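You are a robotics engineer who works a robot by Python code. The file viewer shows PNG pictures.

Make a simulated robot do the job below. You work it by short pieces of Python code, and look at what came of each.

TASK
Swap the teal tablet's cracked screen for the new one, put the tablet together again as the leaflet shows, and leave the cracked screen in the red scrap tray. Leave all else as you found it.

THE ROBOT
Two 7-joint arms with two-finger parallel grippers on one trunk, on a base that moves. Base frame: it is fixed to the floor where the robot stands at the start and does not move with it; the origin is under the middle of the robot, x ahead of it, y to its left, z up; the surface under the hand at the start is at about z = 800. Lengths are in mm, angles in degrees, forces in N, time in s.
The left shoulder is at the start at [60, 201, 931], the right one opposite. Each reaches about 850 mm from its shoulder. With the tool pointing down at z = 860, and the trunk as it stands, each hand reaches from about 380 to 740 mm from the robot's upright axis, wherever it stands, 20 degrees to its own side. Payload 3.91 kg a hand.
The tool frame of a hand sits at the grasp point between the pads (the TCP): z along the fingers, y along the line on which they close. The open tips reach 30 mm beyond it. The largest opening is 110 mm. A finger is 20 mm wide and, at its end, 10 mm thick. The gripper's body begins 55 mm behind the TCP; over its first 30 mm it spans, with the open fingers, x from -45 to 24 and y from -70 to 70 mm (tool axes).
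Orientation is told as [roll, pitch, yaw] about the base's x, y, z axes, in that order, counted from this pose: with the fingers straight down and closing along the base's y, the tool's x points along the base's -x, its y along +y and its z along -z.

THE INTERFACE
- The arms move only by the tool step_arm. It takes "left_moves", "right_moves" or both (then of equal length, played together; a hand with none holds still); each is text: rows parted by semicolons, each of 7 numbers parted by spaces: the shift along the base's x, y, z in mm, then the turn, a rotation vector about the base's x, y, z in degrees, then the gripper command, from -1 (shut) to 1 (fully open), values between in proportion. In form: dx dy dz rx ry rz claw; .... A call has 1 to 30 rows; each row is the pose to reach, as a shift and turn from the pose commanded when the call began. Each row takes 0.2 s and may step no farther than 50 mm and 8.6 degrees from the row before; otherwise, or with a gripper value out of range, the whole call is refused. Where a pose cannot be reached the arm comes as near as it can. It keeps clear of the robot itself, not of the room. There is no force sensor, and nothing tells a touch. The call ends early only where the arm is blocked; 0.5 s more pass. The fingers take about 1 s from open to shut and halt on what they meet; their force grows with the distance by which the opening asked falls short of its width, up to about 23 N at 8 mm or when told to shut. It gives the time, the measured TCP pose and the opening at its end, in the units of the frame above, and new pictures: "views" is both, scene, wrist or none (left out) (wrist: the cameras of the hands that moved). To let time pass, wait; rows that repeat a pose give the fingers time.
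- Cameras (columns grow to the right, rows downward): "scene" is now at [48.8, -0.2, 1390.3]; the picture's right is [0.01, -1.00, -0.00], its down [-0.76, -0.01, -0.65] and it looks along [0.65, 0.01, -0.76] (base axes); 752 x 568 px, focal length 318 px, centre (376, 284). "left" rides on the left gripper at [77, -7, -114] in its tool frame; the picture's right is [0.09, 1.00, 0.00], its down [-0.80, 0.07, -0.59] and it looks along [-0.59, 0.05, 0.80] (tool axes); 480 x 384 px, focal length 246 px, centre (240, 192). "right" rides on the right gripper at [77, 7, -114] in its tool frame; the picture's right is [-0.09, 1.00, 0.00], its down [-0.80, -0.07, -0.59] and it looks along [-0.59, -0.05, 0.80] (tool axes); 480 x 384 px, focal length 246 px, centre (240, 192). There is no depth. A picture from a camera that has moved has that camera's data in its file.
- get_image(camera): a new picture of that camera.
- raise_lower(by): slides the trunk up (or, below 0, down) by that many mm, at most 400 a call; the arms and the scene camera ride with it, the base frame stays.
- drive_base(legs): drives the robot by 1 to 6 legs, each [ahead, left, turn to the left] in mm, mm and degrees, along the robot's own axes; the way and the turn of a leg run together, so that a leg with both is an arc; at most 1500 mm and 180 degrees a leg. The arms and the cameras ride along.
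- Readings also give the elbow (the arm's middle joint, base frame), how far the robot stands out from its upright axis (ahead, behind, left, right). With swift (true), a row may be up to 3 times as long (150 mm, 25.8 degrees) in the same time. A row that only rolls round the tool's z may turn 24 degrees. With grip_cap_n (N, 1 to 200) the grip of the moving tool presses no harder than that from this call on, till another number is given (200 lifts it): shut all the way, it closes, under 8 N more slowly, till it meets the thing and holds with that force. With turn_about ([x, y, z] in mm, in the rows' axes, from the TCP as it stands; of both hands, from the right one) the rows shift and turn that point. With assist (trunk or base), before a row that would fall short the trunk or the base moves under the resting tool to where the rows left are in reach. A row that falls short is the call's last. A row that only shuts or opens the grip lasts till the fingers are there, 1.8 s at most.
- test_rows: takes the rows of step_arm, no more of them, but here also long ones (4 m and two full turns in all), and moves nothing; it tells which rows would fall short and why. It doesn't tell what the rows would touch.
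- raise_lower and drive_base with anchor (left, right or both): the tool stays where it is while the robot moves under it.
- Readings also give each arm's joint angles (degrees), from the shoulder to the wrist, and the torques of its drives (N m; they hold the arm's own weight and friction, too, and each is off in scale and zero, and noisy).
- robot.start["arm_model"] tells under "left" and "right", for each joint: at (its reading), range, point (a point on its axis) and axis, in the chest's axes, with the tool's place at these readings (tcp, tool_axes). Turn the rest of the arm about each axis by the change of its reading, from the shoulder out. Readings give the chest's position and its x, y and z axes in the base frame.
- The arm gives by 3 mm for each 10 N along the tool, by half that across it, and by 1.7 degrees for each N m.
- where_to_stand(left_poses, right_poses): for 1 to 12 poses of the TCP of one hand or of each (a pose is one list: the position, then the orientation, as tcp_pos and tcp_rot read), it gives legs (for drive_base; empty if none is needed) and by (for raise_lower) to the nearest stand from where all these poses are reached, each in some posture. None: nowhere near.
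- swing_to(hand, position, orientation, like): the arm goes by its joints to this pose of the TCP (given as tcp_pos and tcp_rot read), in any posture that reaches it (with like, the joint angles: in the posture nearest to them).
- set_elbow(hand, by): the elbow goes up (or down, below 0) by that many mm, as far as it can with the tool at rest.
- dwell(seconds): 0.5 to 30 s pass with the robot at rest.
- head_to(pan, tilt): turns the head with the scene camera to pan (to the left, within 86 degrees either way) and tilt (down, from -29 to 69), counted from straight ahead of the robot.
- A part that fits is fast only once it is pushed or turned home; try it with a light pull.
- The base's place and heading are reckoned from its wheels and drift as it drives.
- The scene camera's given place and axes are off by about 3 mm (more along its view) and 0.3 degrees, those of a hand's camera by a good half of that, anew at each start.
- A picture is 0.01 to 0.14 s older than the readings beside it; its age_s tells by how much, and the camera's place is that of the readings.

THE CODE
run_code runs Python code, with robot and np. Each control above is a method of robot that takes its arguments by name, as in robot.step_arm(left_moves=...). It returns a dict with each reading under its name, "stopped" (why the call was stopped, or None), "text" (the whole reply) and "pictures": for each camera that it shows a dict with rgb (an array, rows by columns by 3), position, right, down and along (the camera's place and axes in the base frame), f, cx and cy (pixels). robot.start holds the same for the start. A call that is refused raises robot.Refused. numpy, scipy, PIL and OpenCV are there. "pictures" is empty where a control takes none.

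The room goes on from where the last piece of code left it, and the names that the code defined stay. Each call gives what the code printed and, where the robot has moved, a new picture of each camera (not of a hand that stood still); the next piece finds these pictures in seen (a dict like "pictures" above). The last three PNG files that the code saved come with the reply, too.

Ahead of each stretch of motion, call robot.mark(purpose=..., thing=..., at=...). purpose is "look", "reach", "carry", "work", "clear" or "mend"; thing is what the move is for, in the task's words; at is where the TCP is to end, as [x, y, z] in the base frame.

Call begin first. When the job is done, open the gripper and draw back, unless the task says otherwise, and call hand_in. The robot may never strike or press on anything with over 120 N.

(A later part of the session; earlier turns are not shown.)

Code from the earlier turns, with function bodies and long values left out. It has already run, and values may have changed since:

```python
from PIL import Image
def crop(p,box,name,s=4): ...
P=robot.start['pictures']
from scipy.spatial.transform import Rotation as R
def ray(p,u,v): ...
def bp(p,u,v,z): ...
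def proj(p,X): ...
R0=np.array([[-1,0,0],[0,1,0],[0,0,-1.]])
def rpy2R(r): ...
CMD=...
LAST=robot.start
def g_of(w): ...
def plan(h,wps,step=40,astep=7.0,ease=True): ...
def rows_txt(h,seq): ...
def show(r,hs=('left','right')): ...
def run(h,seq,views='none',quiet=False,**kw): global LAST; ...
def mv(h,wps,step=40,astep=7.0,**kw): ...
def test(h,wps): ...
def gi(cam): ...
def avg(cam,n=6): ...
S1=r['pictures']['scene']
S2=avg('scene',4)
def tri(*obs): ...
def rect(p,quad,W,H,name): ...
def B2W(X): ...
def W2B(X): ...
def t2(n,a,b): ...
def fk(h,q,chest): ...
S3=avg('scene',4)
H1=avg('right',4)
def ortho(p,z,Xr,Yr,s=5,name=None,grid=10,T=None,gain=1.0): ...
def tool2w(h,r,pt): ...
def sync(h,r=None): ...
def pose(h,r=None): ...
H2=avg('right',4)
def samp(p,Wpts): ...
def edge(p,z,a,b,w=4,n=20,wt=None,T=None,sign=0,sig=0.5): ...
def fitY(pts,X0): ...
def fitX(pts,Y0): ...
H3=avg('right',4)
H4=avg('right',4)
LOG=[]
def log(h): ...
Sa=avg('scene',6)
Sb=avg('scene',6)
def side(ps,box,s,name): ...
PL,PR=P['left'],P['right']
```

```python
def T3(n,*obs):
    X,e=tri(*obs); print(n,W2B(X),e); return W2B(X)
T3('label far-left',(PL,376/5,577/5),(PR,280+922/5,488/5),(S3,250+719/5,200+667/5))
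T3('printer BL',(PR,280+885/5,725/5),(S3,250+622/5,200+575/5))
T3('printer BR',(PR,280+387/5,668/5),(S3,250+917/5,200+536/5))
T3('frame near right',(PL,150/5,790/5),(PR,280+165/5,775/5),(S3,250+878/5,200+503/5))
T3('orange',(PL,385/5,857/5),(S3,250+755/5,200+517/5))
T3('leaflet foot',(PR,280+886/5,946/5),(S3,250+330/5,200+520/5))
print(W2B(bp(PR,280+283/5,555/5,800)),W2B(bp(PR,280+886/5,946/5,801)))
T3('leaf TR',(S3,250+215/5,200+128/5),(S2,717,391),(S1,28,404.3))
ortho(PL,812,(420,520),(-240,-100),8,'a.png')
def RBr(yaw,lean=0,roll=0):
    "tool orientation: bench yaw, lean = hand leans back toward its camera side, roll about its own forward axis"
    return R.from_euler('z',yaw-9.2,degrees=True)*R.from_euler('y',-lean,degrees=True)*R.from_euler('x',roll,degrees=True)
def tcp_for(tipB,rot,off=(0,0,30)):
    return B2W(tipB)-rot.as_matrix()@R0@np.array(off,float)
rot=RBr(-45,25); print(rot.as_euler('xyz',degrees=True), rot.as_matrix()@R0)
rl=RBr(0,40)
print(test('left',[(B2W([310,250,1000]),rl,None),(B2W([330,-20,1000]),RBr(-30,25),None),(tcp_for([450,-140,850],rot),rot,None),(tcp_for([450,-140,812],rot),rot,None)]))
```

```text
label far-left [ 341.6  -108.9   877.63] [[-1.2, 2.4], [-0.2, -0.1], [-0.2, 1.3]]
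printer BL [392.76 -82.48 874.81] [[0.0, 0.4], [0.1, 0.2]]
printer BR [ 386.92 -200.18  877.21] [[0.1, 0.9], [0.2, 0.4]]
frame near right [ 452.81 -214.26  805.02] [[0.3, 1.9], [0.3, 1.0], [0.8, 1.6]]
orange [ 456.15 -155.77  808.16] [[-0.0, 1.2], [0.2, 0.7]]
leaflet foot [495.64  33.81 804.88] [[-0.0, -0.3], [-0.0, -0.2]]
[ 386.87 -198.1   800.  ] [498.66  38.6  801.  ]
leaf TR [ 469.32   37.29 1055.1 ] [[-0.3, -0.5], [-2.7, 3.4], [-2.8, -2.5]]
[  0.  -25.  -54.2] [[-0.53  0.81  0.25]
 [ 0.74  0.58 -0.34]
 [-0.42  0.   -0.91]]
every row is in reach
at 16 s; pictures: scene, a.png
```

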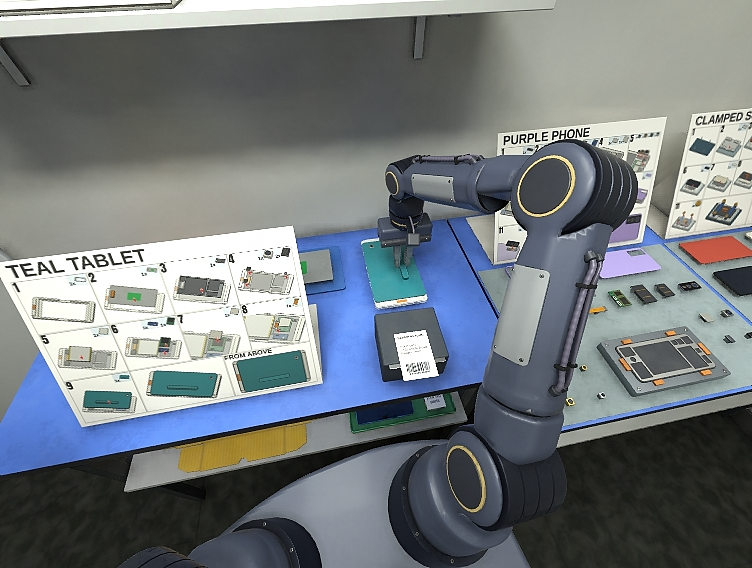

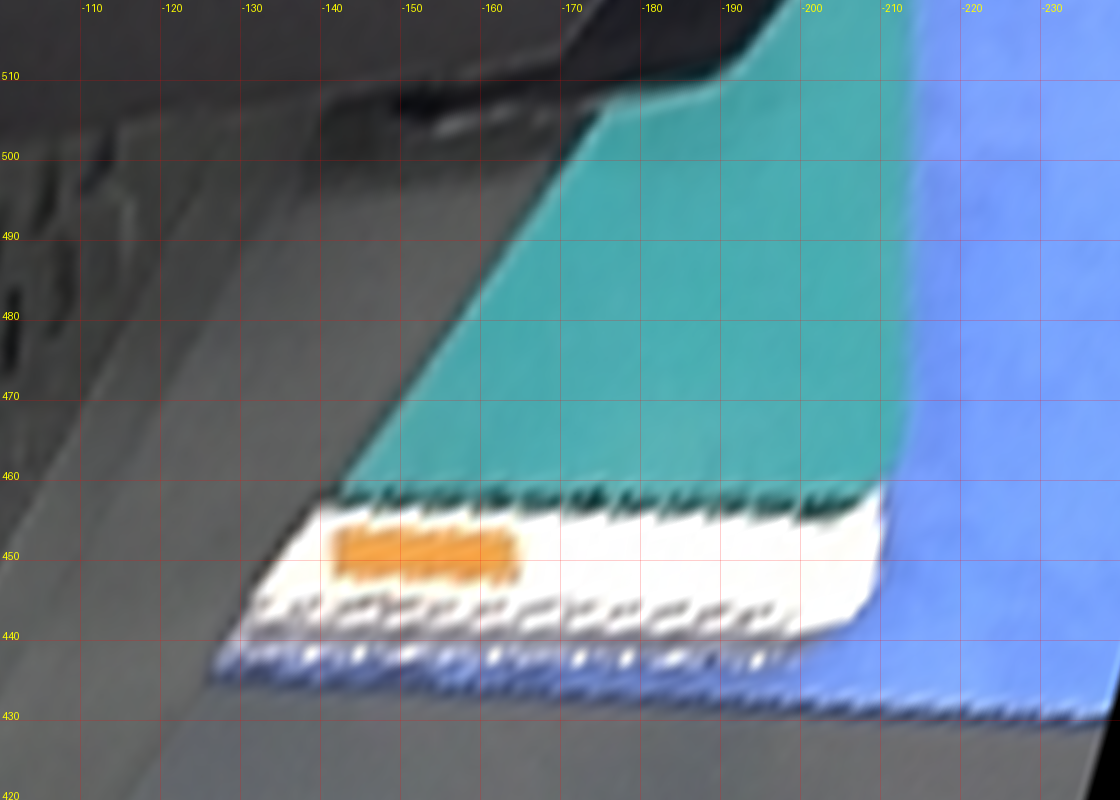

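```python
def boxpts(lo,hi,st=8):
    ax=[np.linspace(lo[i],hi[i],max(2,int((hi[i]-lo[i])/st)+1)) for i in range(3)]
    g=np.stack(np.meshgrid(*ax,indexing='ij'),-1).reshape(-1,3)
    on=np.any((np.abs(g-lo)<1e-6)|(np.abs(g-hi)<1e-6),1); return g[on]
def cylpts(r,z0,z1):
    a=np.linspace(0,2*np.pi,24,endpoint=False); zs=np.arange(z0,z1+1,10.)
    return np.array([[r*np.cos(t),r*np.sin(t),z] for t in a for z in zs])
def handpts(h,w,fingers=True):
    cy=-7 if h=='left' else 7
    L=[boxpts([-45,-70,-85],[24,70,-55]),boxpts([-35,-65,-125],[30,65,-85]),cylpts(42,-175,-125),cylpts(52,-255,-175),boxpts([60,cy-18,-140],[98,cy+18,-100]),boxpts([30,cy-10,-150],[70,cy+10,-120])]
    if fingers: L+=[boxpts([-10,w/2,-55],[10,w/2+17,8],6),boxpts([-10,-w/2-17,-55],[10,-w/2,8],6),boxpts([-10,w/2,8],[10,w/2+10,30],5),boxpts([-10,-w/2-10,8],[10,-w/2,30],5)]
    return np.vstack(L)
def handB(h,p,rot,w,fingers=True): return W2B(np.array(p)+(rot.as_matrix()@R0@handpts(h,w,fingers).T).T)
def dbox(Q,lo,hi): return np.linalg.norm(np.maximum(np.maximum(np.array(lo)-Q,Q-np.array(hi)),0),axis=1)
def dleaf(Q):
    o=np.array([310,0,800.]);e=np.array([159,0,257.]);L=np.linalg.norm(e);e/=L;n=np.array([-e[2],0,e[0]])
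    loc=np.c_[(Q-o)@e,Q[:,1],(Q-o)@n]
    return dbox(loc,[0,34,-3],[L,460,3])
def envclear(Q,rad=0):
    return dict(leaf=round(dleaf(Q).min()-rad),printer=round(dbox(Q,[265,-202,800],[393,-78,879]).min()-rad),shelf=round(dbox(Q,[535,-460,1290],[740,560,1330]).min()-rad),wall=round(736-Q[:,0].max()-rad))
def armclear(h,r=None,q=None):
    r=r or LAST
    pts=W2B(fk(h,q if q is not None else r[h+'_joint angles'],r['chest position'])[0])
    Q=np.vstack([np.linspace(pts[3],pts[5],30),np.linspace(pts[1],pts[3],30)])
    return 'elbow',pts[3].round(),'wrist',pts[5].round(),envclear(Q,52)
from scipy.spatial import cKDTree
RH=handB('right',B2W([557,-181,845]),CMD['right']['r'],13)
for yaw,lean,roll,Y in [(-45,15,0,-125),(-45,18,-6,-125),(-45,18,6,-125),(-30,15,-10,-125),(-60,18,-5,-125),(0,10,-20,-125),(0,15,-20,-130),(-45,20,-8,-135)]:
    rot=RBr(yaw,lean,roll); p=tcp_for([450,Y,812],rot); Q=handB('left',p,rot,0)
    print(yaw,lean,roll,Y,envclear(Q),round(cKDTree(RH).query(Q)[0].min()),W2B(rot.as_matrix()@R0@[0,0,-235]))
print(armclear('right'))
```

```text
-45 15 0 -125 {'leaf': 60, 'printer': 9, 'shelf': 210, 'wall': 221} 18 [-43.01  43.01 226.99]
-45 18 -6 -125 {'leaf': 42, 'printer': 10, 'shelf': 211, 'wall': 217} 23 [-33.7   68.44 222.27]
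-45 18 6 -125 {'leaf': 68, 'printer': 0, 'shelf': 226, 'wall': 233} 23 [-68.44  33.7  222.27]
-30 15 -10 -125 {'leaf': 45, 'printer': 15, 'shelf': 209, 'wall': 223} 12 [-31.47  65.29 223.54]
-60 18 -5 -125 {'leaf': 20, 'printer': 10, 'shelf': 206, 'wall': 210} 11 [-18.43  72.89 222.65]
0 10 -20 -125 {'leaf': 32, 'printer': 21, 'shelf': 217, 'wall': 251} 5 [-38.35  80.37 217.47]
0 15 -20 -130 {'leaf': 43, 'printer': 14, 'shelf': 228, 'wall': 257} 2 [-57.15  80.37 213.3 ]
-45 20 -8 -135 {'leaf': 40, 'printer': 9, 'shelf': 214, 'wall': 217} 20 [-33.15  79.41 218.68]
('elbow', array([ 287., -276., 1190.]), 'wrist', array([ 555., -180., 1061.]), {'leaf': 178, 'printer': 118, 'shelf': 146, 'wall': 129})
at 16 s; pictures: none, as the robot has not moved
```

```python
for yaw,lean,roll,Y in [(-90,15,0,-140),(-90,18,0,-135),(-90,20,0,-130),(-90,20,0,-140),(-90,12,0,-130),(-90,15,0,-125),(-90,18,3,-135)]:
    rot=RBr(yaw,lean,roll); p=tcp_for([447,Y,812],rot,(10,0,30)); Q=handB('left',p,rot,0)
    print(yaw,lean,roll,Y,envclear(Q),round(cKDTree(RH).query(Q)[0].min()),W2B(p))
rotP=RBr(-90,18,0)
wps=[(B2W([335,255,1045]),RBr(0,40),-1),(B2W([310,30,1010]),RBr(-45,25),None),(B2W([400,-95,940]),rotP,None),(tcp_for([447,-120,850],rotP,(10,0,30)),rotP,None),(tcp_for([447,-120,812],rotP,(10,0,30)),rotP,None)]
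print(test('left',wps))
for p,rot,g in plan('left',wps,step=45):
    Q=handB('left',p,rot,(g+1)*55); print(W2B(p).round(),envclear(Q),round(cKDTree(RH).query(Q)[0].min()))
```

```text
-90 15 0 -140 {'leaf': 46, 'printer': 11, 'shelf': 197, 'wall': 219} 4 [ 447.   -141.89  843.57]
-90 18 0 -135 {'leaf': 36, 'printer': 10, 'shelf': 199, 'wall': 219} 7 [ 447.   -135.24  843.62]
-90 20 0 -130 {'leaf': 29, 'printer': 8, 'shelf': 201, 'wall': 219} 11 [ 447.   -129.14  843.61]
-90 20 0 -140 {'leaf': 38, 'printer': 8, 'shelf': 201, 'wall': 219} 7 [ 447.   -139.14  843.61]
-90 12 0 -130 {'leaf': 43, 'printer': 13, 'shelf': 196, 'wall': 219} 8 [ 447.   -133.54  843.42]
-90 15 0 -125 {'leaf': 32, 'printer': 11, 'shelf': 197, 'wall': 219} 10 [ 447.   -126.89  843.57]
-90 18 3 -135 {'leaf': 34, 'printer': 6, 'shelf': 202, 'wall': 224} 6 [ 445.43 -135.25  843.58]
every row is in reach
[ 190.  420. 1009.] {'leaf': 177, 'printer': 458, 'shelf': 324, 'wall': 499} 563
[ 219.  387. 1017.] {'leaf': 156, 'printer': 433, 'shelf': 319, 'wall': 479} 526
[ 248.  354. 1024.] {'leaf': 136, 'printer': 410, 'shelf': 310, 'wall': 459} 490
[ 277.  321. 1031.] {'leaf': 115, 'printer': 380, 'shelf': 300, 'wall': 435} 454
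[ 306.  288. 1038.] {'leaf': 94, 'printer': 352, 'shelf': 283, 'wall': 405} 415
[ 335.  255. 1045.] {'leaf': 73, 'printer': 326, 'shelf': 266, 'wall': 374} 377
[ 331.  223. 1040.] {'leaf': 73, 'printer': 303, 'shelf': 263, 'wall': 377} 354
[ 328.  191. 1035.] {'leaf': 73, 'printer': 281, 'shelf': 259, 'wall': 381} 332
[ 324.  159. 1030.] {'leaf': 73, 'printer': 255, 'shelf': 256, 'wall': 383} 309
[ 321.  126. 1025.] {'leaf': 73, 'printer': 224, 'shelf': 253, 'wall': 377} 288
[ 317.   94. 1020.] {'leaf': 74, 'printer': 193, 'shelf': 252, 'wall': 372} 262
[ 314.   62. 1015.] {'leaf': 75, 'printer': 164, 'shelf': 250, 'wall': 368} 237
[ 310.   30. 1010.] {'leaf': 77, 'printer': 138, 'shelf': 246, 'wall': 364} 215
[ 323.   12. 1000.] {'leaf': 68, 'printer': 119, 'shelf': 231, 'wall': 347} 194
[336.  -6. 990.] {'leaf': 56, 'printer': 100, 'shelf': 211, 'wall': 331} 172
[349. -24. 980.] {'leaf': 42, 'printer': 83, 'shelf': 190, 'wall': 316} 149
[361. -41. 970.] {'leaf': 25, 'printer': 67, 'shelf': 172, 'wall': 302} 127
[374. -59. 960.] {'leaf': 31, 'printer': 52, 'shelf': 156, 'wall': 289} 98
[387. -77. 950.] {'leaf': 41, 'printer': 39, 'shelf': 143, 'wall': 277} 69
[400. -95. 940.] {'leaf': 19, 'printer': 29, 'shelf': 134, 'wall': 266} 40
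[ 424. -108.  911.] {'leaf': 6, 'printer': 21, 'shelf': 145, 'wall': 242} 22
[ 447. -120.  882.] {'leaf': 18, 'printer': 37, 'shelf': 163, 'wall': 219} 9
[ 447. -120.  844.] {'leaf': 23, 'printer': 10, 'shelf': 199, 'wall': 219} 10
at 16 s; pictures: scene
```

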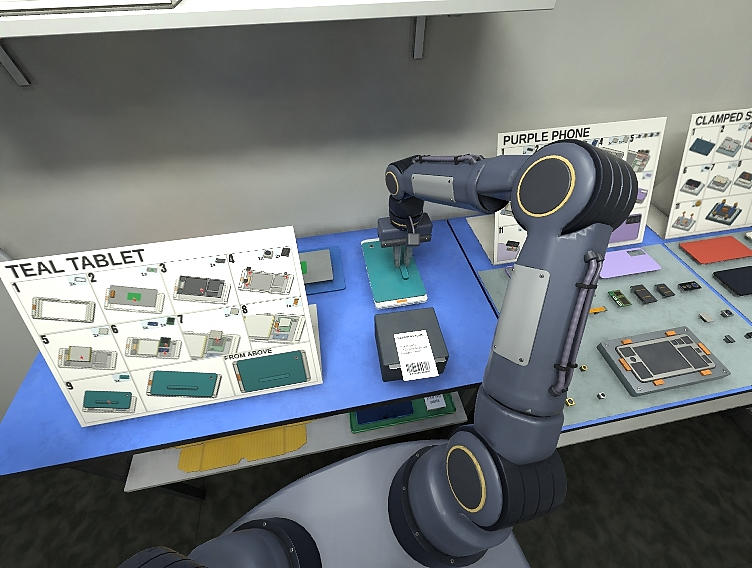

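```python
def run2(sl,sr,views='none',**kw):
    global LAST
    n=max(len(sl),len(sr)); sl=sl+[sl[-1]]*(n-len(sl)); sr=sr+[sr[-1]]*(n-len(sr))
    for i in range(0,n,30):
        a,b=sl[i:i+30],sr[i:i+30]
        r=robot.step_arm(left_moves=rows_txt('left',a),right_moves=rows_txt('right',b),views=views,**kw); LAST=r
        if r['stopped']:
            print('STOPPED',r['text']); return r
        for h,s in(('left',a),('right',b)): CMD[h]=dict(p=s[-1][0].copy(),r=s[-1][1],g=s[-1][2])
    show(r); return r
robot.mark(purpose='reach',thing="the tablet's frame, to hold it down, reading the leaflet on the way",at=list(B2W([350,235,1035])))
r=run2(plan('left',[(B2W([350,235,1035]),RBr(0,40),-1)],step=42),plan('right',[(B2W([557,-181,845]),None,None,4)]))
log('left');log('right'); print(armclear('left'))
LF=avg('left',6)
def leafT(Q):
    Q=np.atleast_2d(Q); e=np.array([159,0,257.]);e/=np.linalg.norm(e)
    return B2W(np.array([310,0,800.])+Q[:,:1]*e+Q[:,1:2]*np.array([0,1,0]))
ortho(LF,0,(60,310),(25,465),3.8,'a.png',grid=0,T=leafT)
```

```text
left [381.9, 177.5, 1031.9] [-0.1, -39.9, -9.1] w 0.1 q [-43.8, -16.2, -14.3, 121.1, -41.9, 50.1, 33.3] tq [-0.82, 0.66, 1.86, -6.55, -0.26, -0.64, -0.05]
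right [522.0, -266.7, 846.1] [-0.2, -0.1, -9.5] w 13.2 q [7.1, 33.2, 6.8, 85.0, -26.8, 63.9, 20.5] tq [-5.0, -13.97, 3.1, -5.95, 0.11, -0.02, -0.07]
t 18.9 stopped None chest [1.8, -0.2, 931.4]
left cmd [ 350.  235. 1035.] meas-cmd [-1.39  1.28 -3.1 ] rot [-0.08  0.1   0.04]
right cmd [ 557. -181.  845.] meas-cmd [0.93 1.19 1.1 ] rot [-0.2 -0.1  0.3]
('elbow', array([ -67.,  369., 1214.]), 'wrist', array([ 215.,  238., 1190.]), {'leaf': 231, 'printer': 324, 'shelf': 283, 'wall': 469})
at 19 s; pictures: scene, right, left, a.png
```

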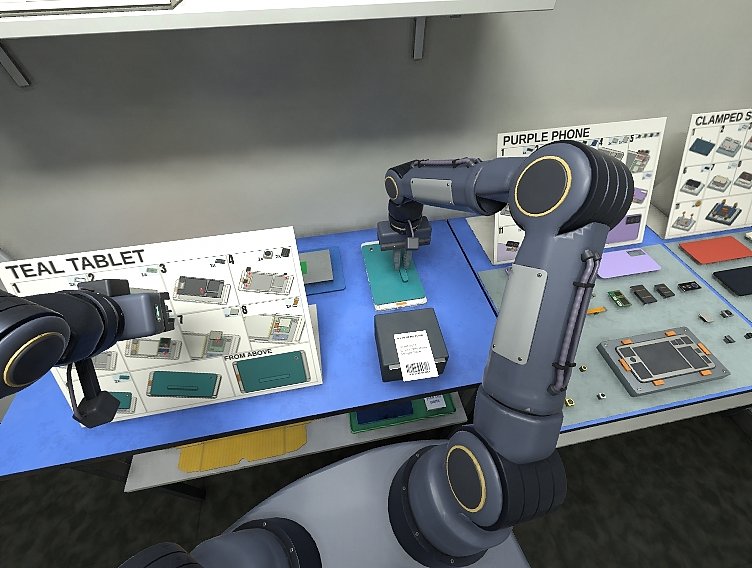

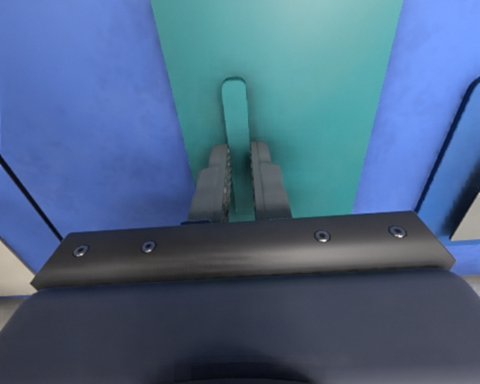

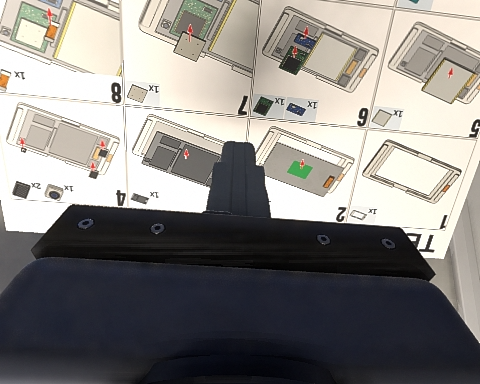

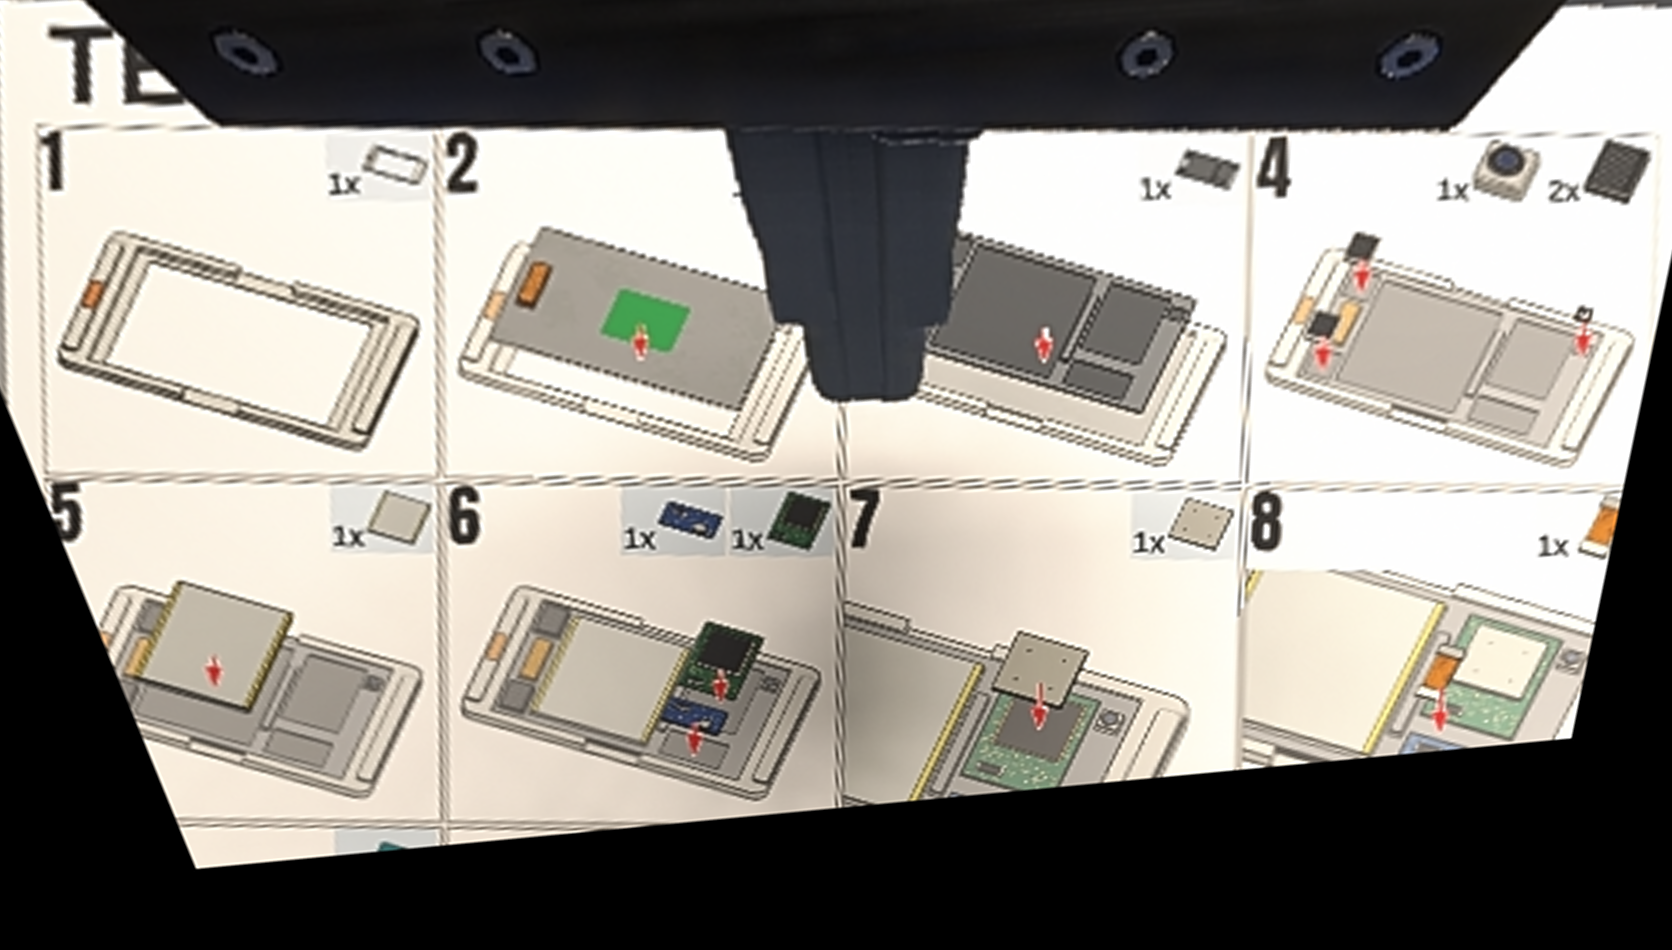

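```python
ortho(LF,0,(175,265),(235,455),7.5,'a.png',grid=0,T=leafT)
ortho(LF,0,(175,265),(25,245),7.5,'b.png',grid=0,T=leafT)
def handpts(h,w,fingers=True):
    cy=-7 if h=='left' else 7
    L=[boxpts([-45,-70,-85],[24,70,-55]),boxpts([-35,-65,-125],[30,65,-85]),cylpts(40,-175,-125),cylpts(50,-255,-175),boxpts([62,cy-13,-140],[98,cy+13,-100]),boxpts([30,cy-8,-150],[70,cy+8,-120])]
    if fingers: L+=[boxpts([-10,w/2,-55],[10,w/2+17,8],6),boxpts([-10,-w/2-17,-55],[10,-w/2,8],6),boxpts([-10,w/2,8],[10,w/2+10,30],5),boxpts([-10,-w/2-10,8],[10,-w/2,30],5)]
    return np.vstack(L)
RH=handB('right',B2W([557,-181,845]),CMD['right']['r'],13)
rotP=RBr(-90,17,0)
wps=[(B2W([310,0,1000]),RBr(-40,22),None),(B2W([385,-120,945]),RBr(-75,15),None),(tcp_for([445,-125,850],rotP,(10,0,30)),rotP,None),(tcp_for([447,-125,812],rotP,(10,0,30)),rotP,None)]
for p,rot,g in plan('left',wps,step=30):
    Q=handB('left',p,rot,(g+1)*55); d=cKDTree(RH).query(Q); i=d[0].argmin(); print(W2B(p).round(),envclear(Q),round(d[0][i]),Q[i].round())
```

```text
[ 346.  209. 1031.] {'leaf': 56, 'printer': 285, 'shelf': 259, 'wall': 363} 335 [ 342.  138. 1101.]
[ 341.  183. 1027.] {'leaf': 58, 'printer': 266, 'shelf': 258, 'wall': 368} 318 [ 334.  112. 1097.]
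[ 337.  157. 1023.] {'leaf': 59, 'printer': 249, 'shelf': 257, 'wall': 373} 299 [ 326.   85. 1092.]
[ 332.  131. 1019.] {'leaf': 61, 'printer': 226, 'shelf': 256, 'wall': 374} 280 [ 319.   59. 1088.]
[ 328.  104. 1016.] {'leaf': 62, 'printer': 201, 'shelf': 256, 'wall': 372} 263 [ 311.   34. 1084.]
[ 323.   78. 1012.] {'leaf': 64, 'printer': 177, 'shelf': 256, 'wall': 370} 248 [ 304.    8. 1080.]
[ 319.   52. 1008.] {'leaf': 66, 'printer': 153, 'shelf': 255, 'wall': 368} 230 [333.  33. 985.]
[ 314.   26. 1004.] {'leaf': 69, 'printer': 132, 'shelf': 253, 'wall': 366} 213 [326.   6. 980.]
[ 310.    0. 1000.] {'leaf': 81, 'printer': 112, 'shelf': 251, 'wall': 365} 197 [319. -21. 976.]
[322. -20. 991.] {'leaf': 70, 'printer': 94, 'shelf': 233, 'wall': 348} 176 [337. -34. 966.]
[335. -40. 982.] {'leaf': 64, 'printer': 78, 'shelf': 214, 'wall': 332} 152 [355. -49. 957.]
[348. -60. 972.] {'leaf': 53, 'printer': 63, 'shelf': 196, 'wall': 316} 129 [366. -71. 947.]
[360. -80. 963.] {'leaf': 55, 'printer': 53, 'shelf': 178, 'wall': 302} 100 [ 419.  -80. 1030.]
[ 372. -100.  954.] {'leaf': 68, 'printer': 44, 'shelf': 163, 'wall': 288} 69 [ 440. -104. 1020.]
[ 385. -120.  945.] {'leaf': 77, 'printer': 34, 'shelf': 151, 'wall': 276} 38 [ 452. -132. 1010.]
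[ 405. -122.  924.] {'leaf': 47, 'printer': 13, 'shelf': 148, 'wall': 257} 19 [ 455. -142.  989.]
[ 425. -124.  903.] {'leaf': 28, 'printer': 20, 'shelf': 153, 'wall': 239} 11 [ 456. -149.  968.]
[ 445. -126.  882.] {'leaf': 25, 'printer': 35, 'shelf': 164, 'wall': 221} 8 [ 457. -153.  947.]
[ 446. -126.  863.] {'leaf': 26, 'printer': 29, 'shelf': 181, 'wall': 220} 11 [ 516. -150.  938.]
[ 447. -126.  844.] {'leaf': 31, 'printer': 10, 'shelf': 199, 'wall': 219} 11 [ 517. -147.  928.]
at 19 s; pictures: a.png, b.png
```

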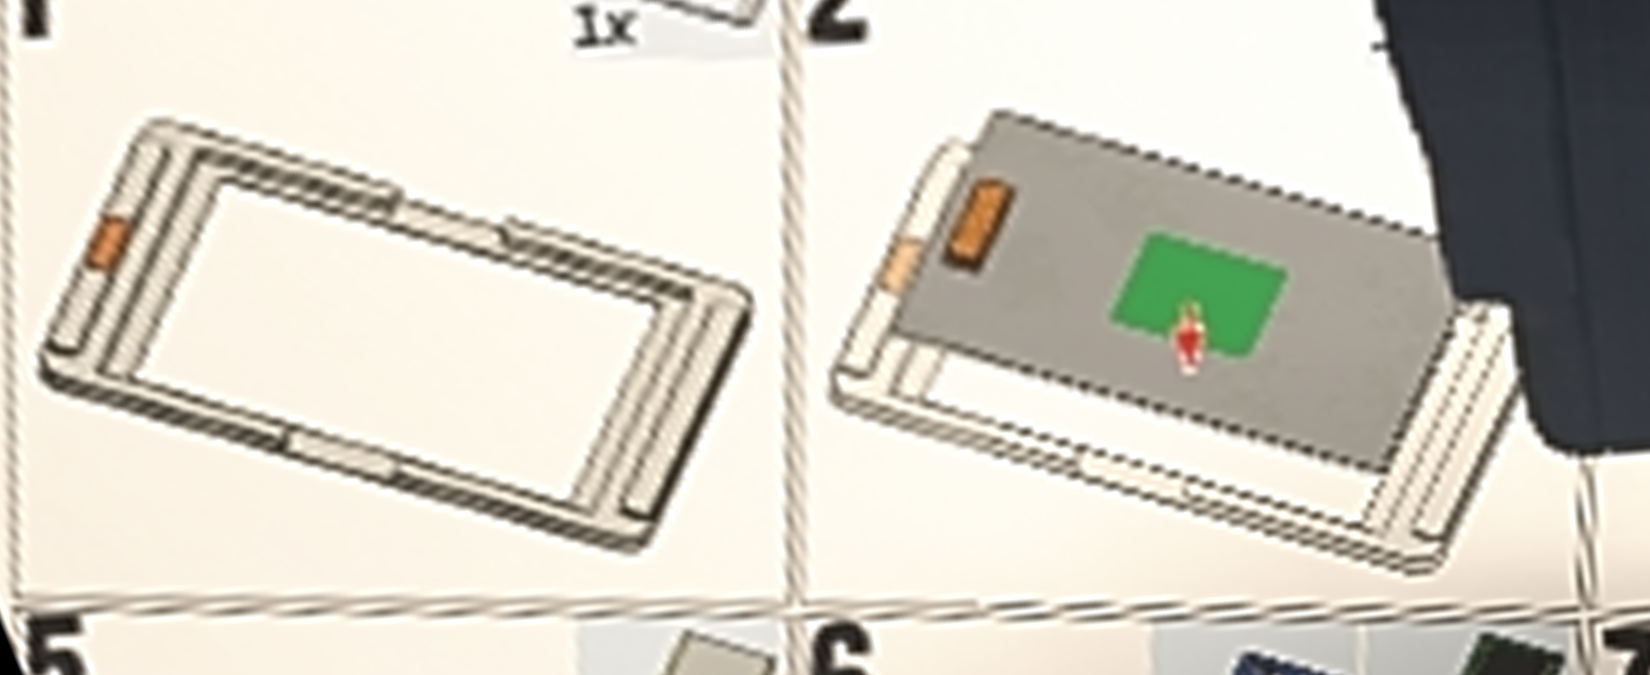

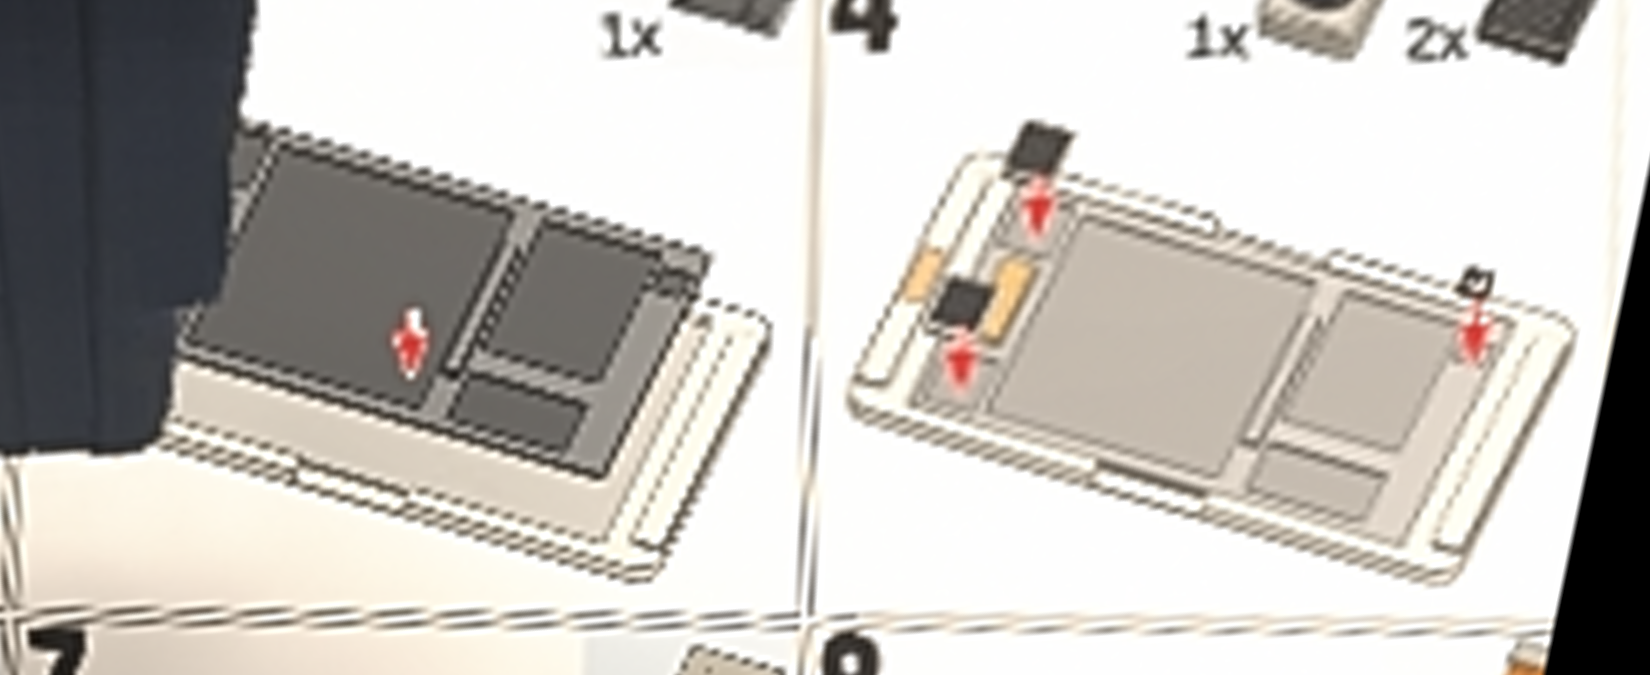

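```python
robot.mark(purpose='reach',thing="the tablet's frame, to hold it down",at=list(tcp_for([447,-122,812],rotP,(10,0,30))))
r=mv('left',[(B2W([310,0,1000]),RBr(-40,22),None),(B2W([385,-115,950]),RBr(-75,15),None)],step=40)
log('left'); print(armclear('left'),armclear('right'))
L1=avg('left',4)
crop(L1,(0,0,480,260),'a.png',3.3)
```

```text
left [361.3, -175.9, 947.3] [0.2, -15.1, -84.3] w 0.1 q [-48.7, 39.9, 5.4, 82.7, -9.0, 60.7, -27.1] tq [-3.26, -12.45, 1.67, -6.55, 0.14, -0.2, -0.04]
t 22.6 stopped None chest [2.4, -0.2, 930.3]
left cmd [ 385. -115.  950.] meas-cmd [-0.22 -0.87 -2.7 ] rot [-0.05 -0.21 -0.05]
('elbow', array([ 180.,  169., 1230.]), 'wrist', array([ 370.,  -64., 1147.]), {'leaf': 111, 'printer': 217, 'shelf': 166, 'wall': 314}) ('elbow', array([ 292., -276., 1189.]), 'wrist', array([ 556., -180., 1053.]), {'leaf': 178, 'printer': 116, 'shelf': 149, 'wall': 128})
at 23 s; pictures: scene, left, a.png
```

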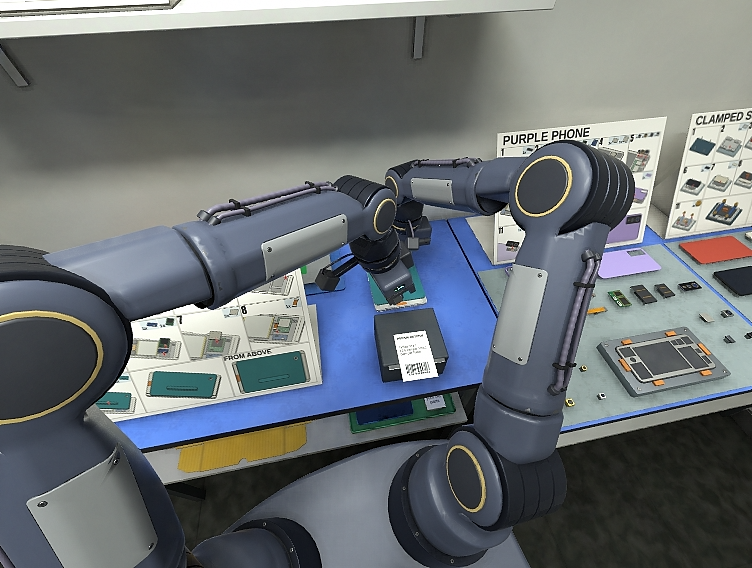

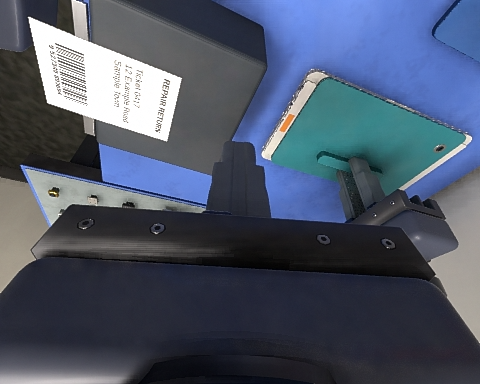

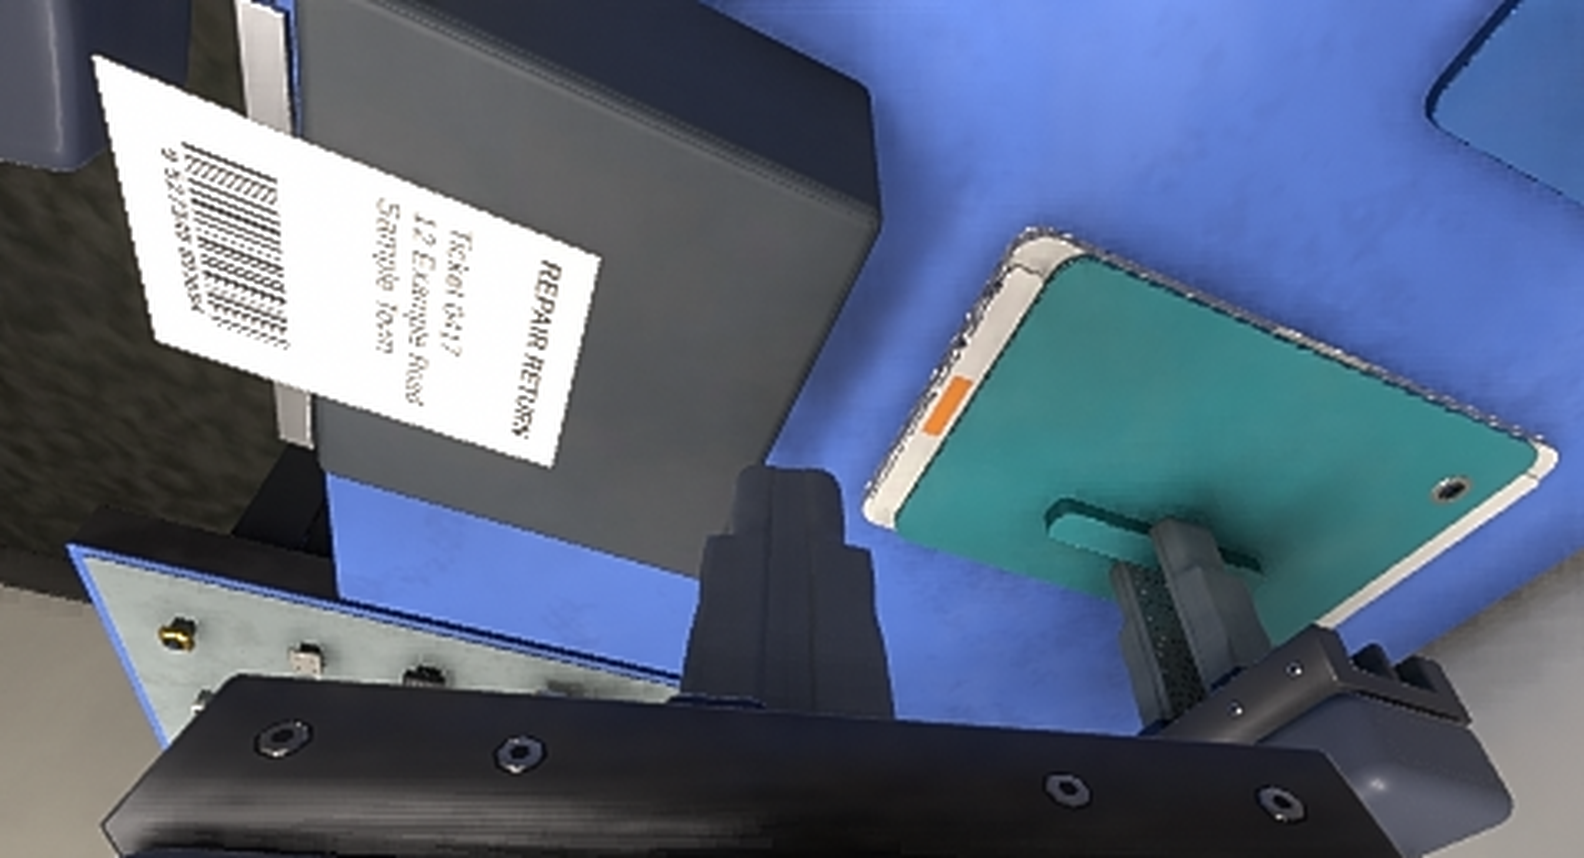

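```python
CMD['left']['p']=CMD['left']['p']+B2W([-0.6,0.2,-2.7]); CMD['right']['p']=CMD['right']['p']+B2W([0.8,0.5,1.7])
T3('lens',(L1,1451/3.3,489/3.3),(H1,933/3.3,631/3.3))
T3('orange',(L1,947/3.3,405/3.3),(PL,385/5,857/5),(S3,250+755/5,200+517/5))
T3('printer corner',(L1,880/3.3,212/3.3),(PR,280+885/5,725/5),(S3,250+622/5,200+575/5))
T3('label',(L1,601/3.3,257/3.3),(PR,280+922/5,488/5),(PL,376/5,577/5))
r=mv('left',[(B2W([425,-118,915]),RBr(-86,17),None),(tcp_for([445,-122,832],rotP,(10,0,30)),rotP,None)],step=25)
log('left'); print(armclear('left'))
L2=avg('left',4)
crop(L2,(0,0,480,260),'a.png',3.3)
ortho(L2,813,(425,505),(-220,-80),9,'b.png')
```

```text
lens [ 637.08 -122.49  812.31] [[1.1, 0.2], [-0.6, -0.8]]
orange [ 451.23 -153.42  813.88] [[0.9, 0.4], [-0.9, 0.8], [-0.1, 1.1]]
printer corner [391.78 -82.2  874.73] [[2.0, 2.1], [0.7, -0.4], [0.0, 0.7]]
label [ 340.64 -108.28  876.65] [[0.4, 0.1], [0.3, -1.3], [-0.0, 1.1]]
left [420.8, -193.6, 866.1] [0.0, -16.8, -99.2] w 0.1 q [-38.7, 53.3, 9.7, 75.6, -10.1, 56.0, -48.0] tq [-4.8, -15.49, 2.21, -5.7, 0.1, -0.29, 0.02]
t 24.3 stopped None chest [2.7, -0.4, 930.3]
left cmd [ 445.   -122.79  863.61] meas-cmd [ 1.34 -1.04  2.49] rot [ 0.2 -0.  -0. ]
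('elbow', array([ 252.,  154., 1179.]), 'wrist', array([ 445.,  -62., 1063.]), {'leaf': 32, 'printer': 140, 'shelf': 189, 'wall': 239})
at 24 s; pictures: scene, left, a.png, b.png
```

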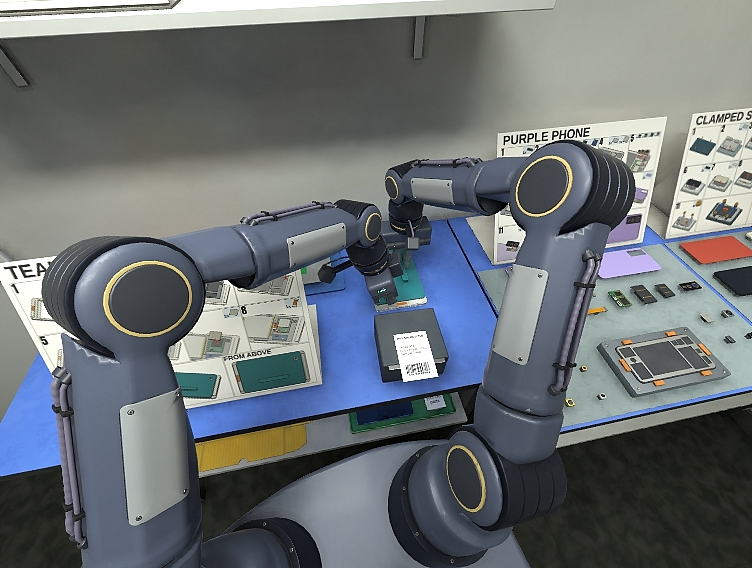

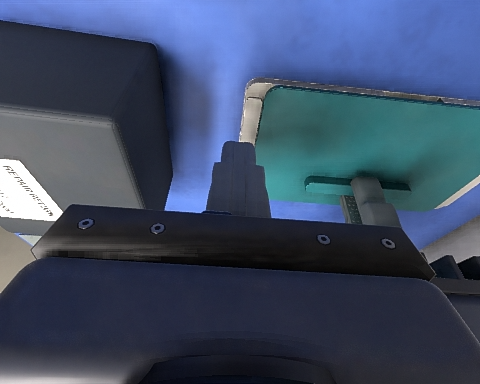

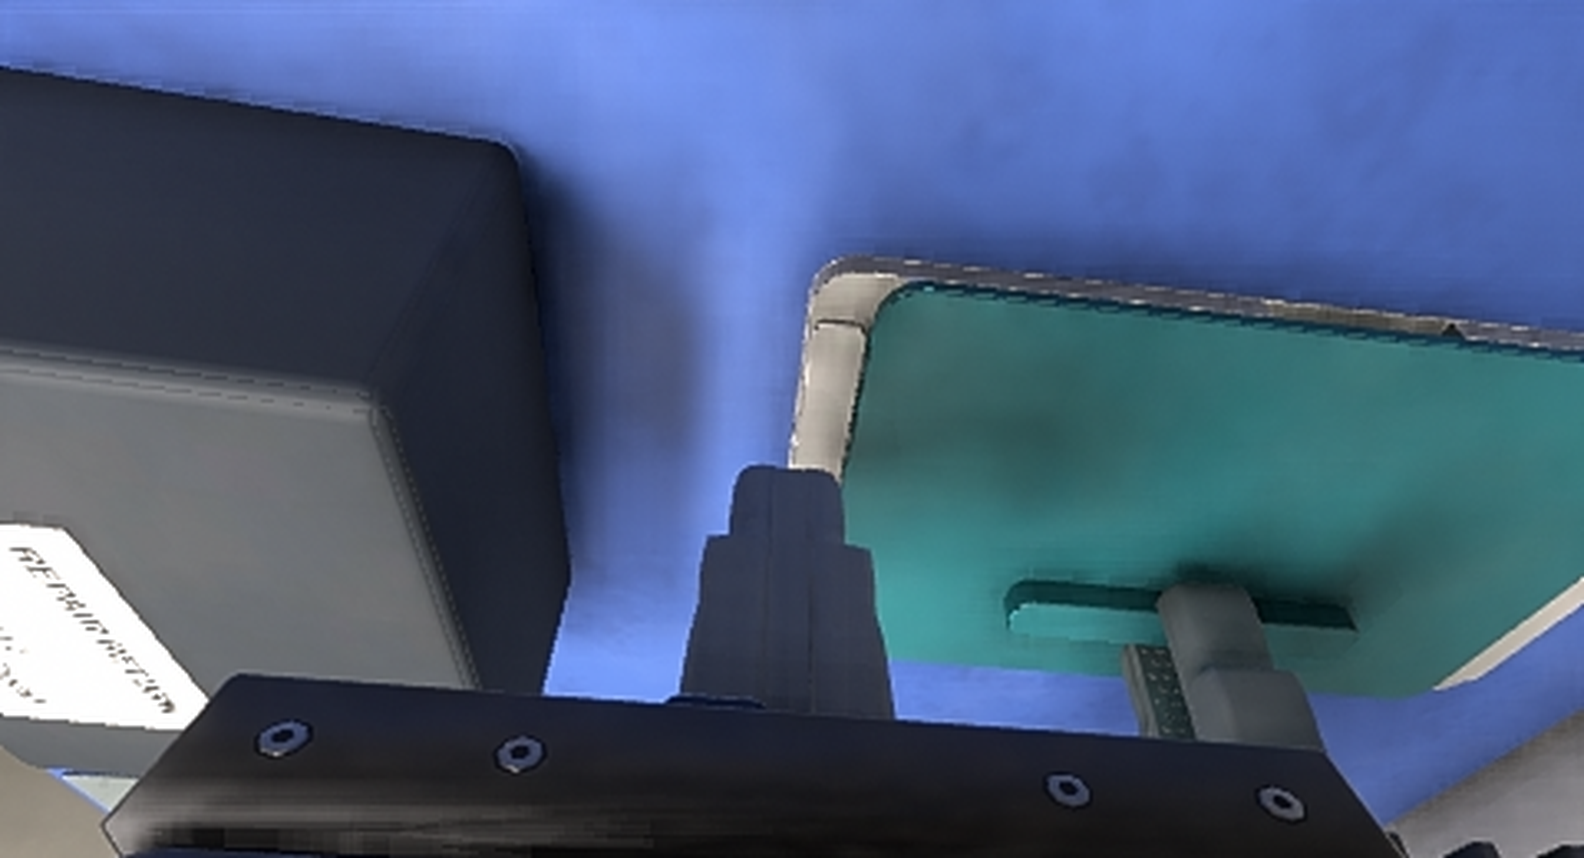

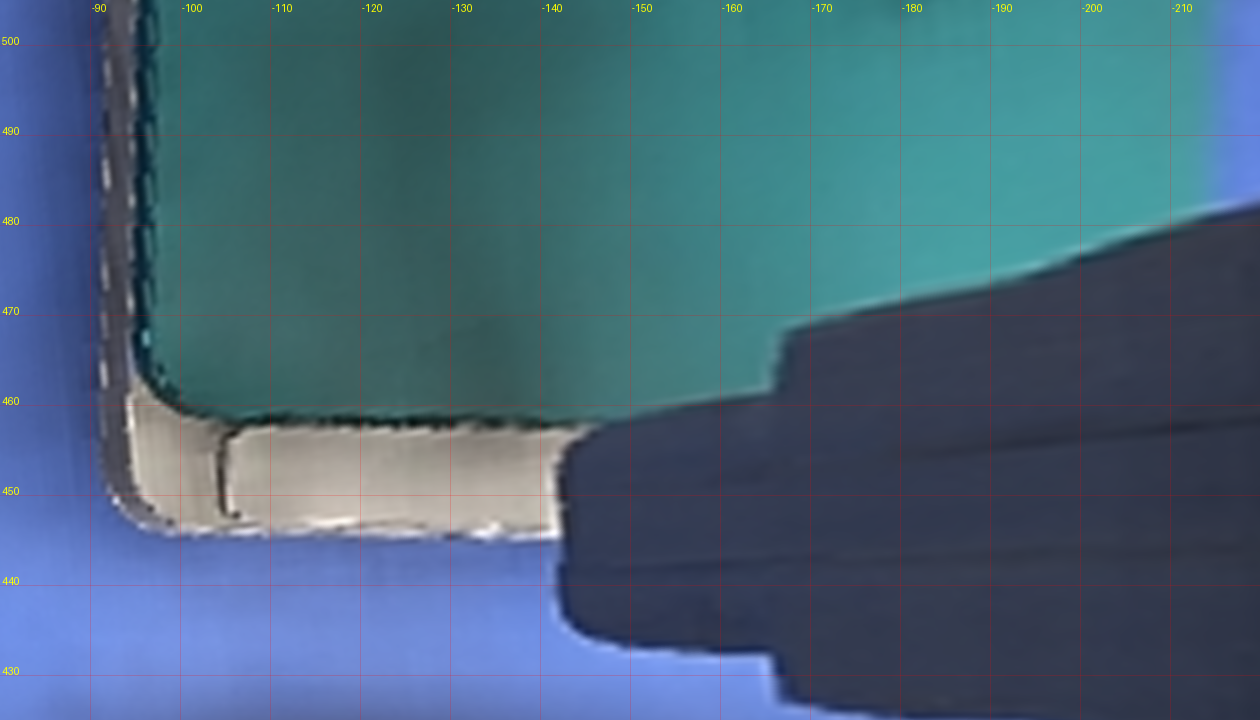

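```python
robot.mark(purpose='work',thing="the tablet's frame, held down",at=list(CMD['left']['p']+B2W([2,0,-22])))
pl=W2B(CMD['left']['p'])
r=mv('left',[(B2W(pl+[2,0,-18]),None,None,2),(B2W(pl+[2,0,-28]),None,None,3)],step=12)
log('left'); print(armclear('left'))
L3=avg('left',4)
crop(L3,(160,40,480,240),'a.png',5)
```

```text
left [421.9, -193.5, 839.5] [0.0, -16.8, -99.2] w 0.1 q [-38.0, 55.5, 9.4, 76.6, -10.6, 52.8, -48.4] tq [-3.4, -11.03, 1.02, -4.73, -0.17, -0.69, -0.09]
t 25.5 stopped None chest [2.1, -0.0, 930.5]
left cmd [ 447.   -122.79  835.61] meas-cmd [ 0.41 -0.77  3.89] rot [ 0.2 -0.  -0. ]
('elbow', array([ 260.,  150., 1170.]), 'wrist', array([ 447.,  -62., 1038.]), {'leaf': 23, 'printer': 117, 'shelf': 205, 'wall': 237})
at 26 s; pictures: scene, left, a.png
```

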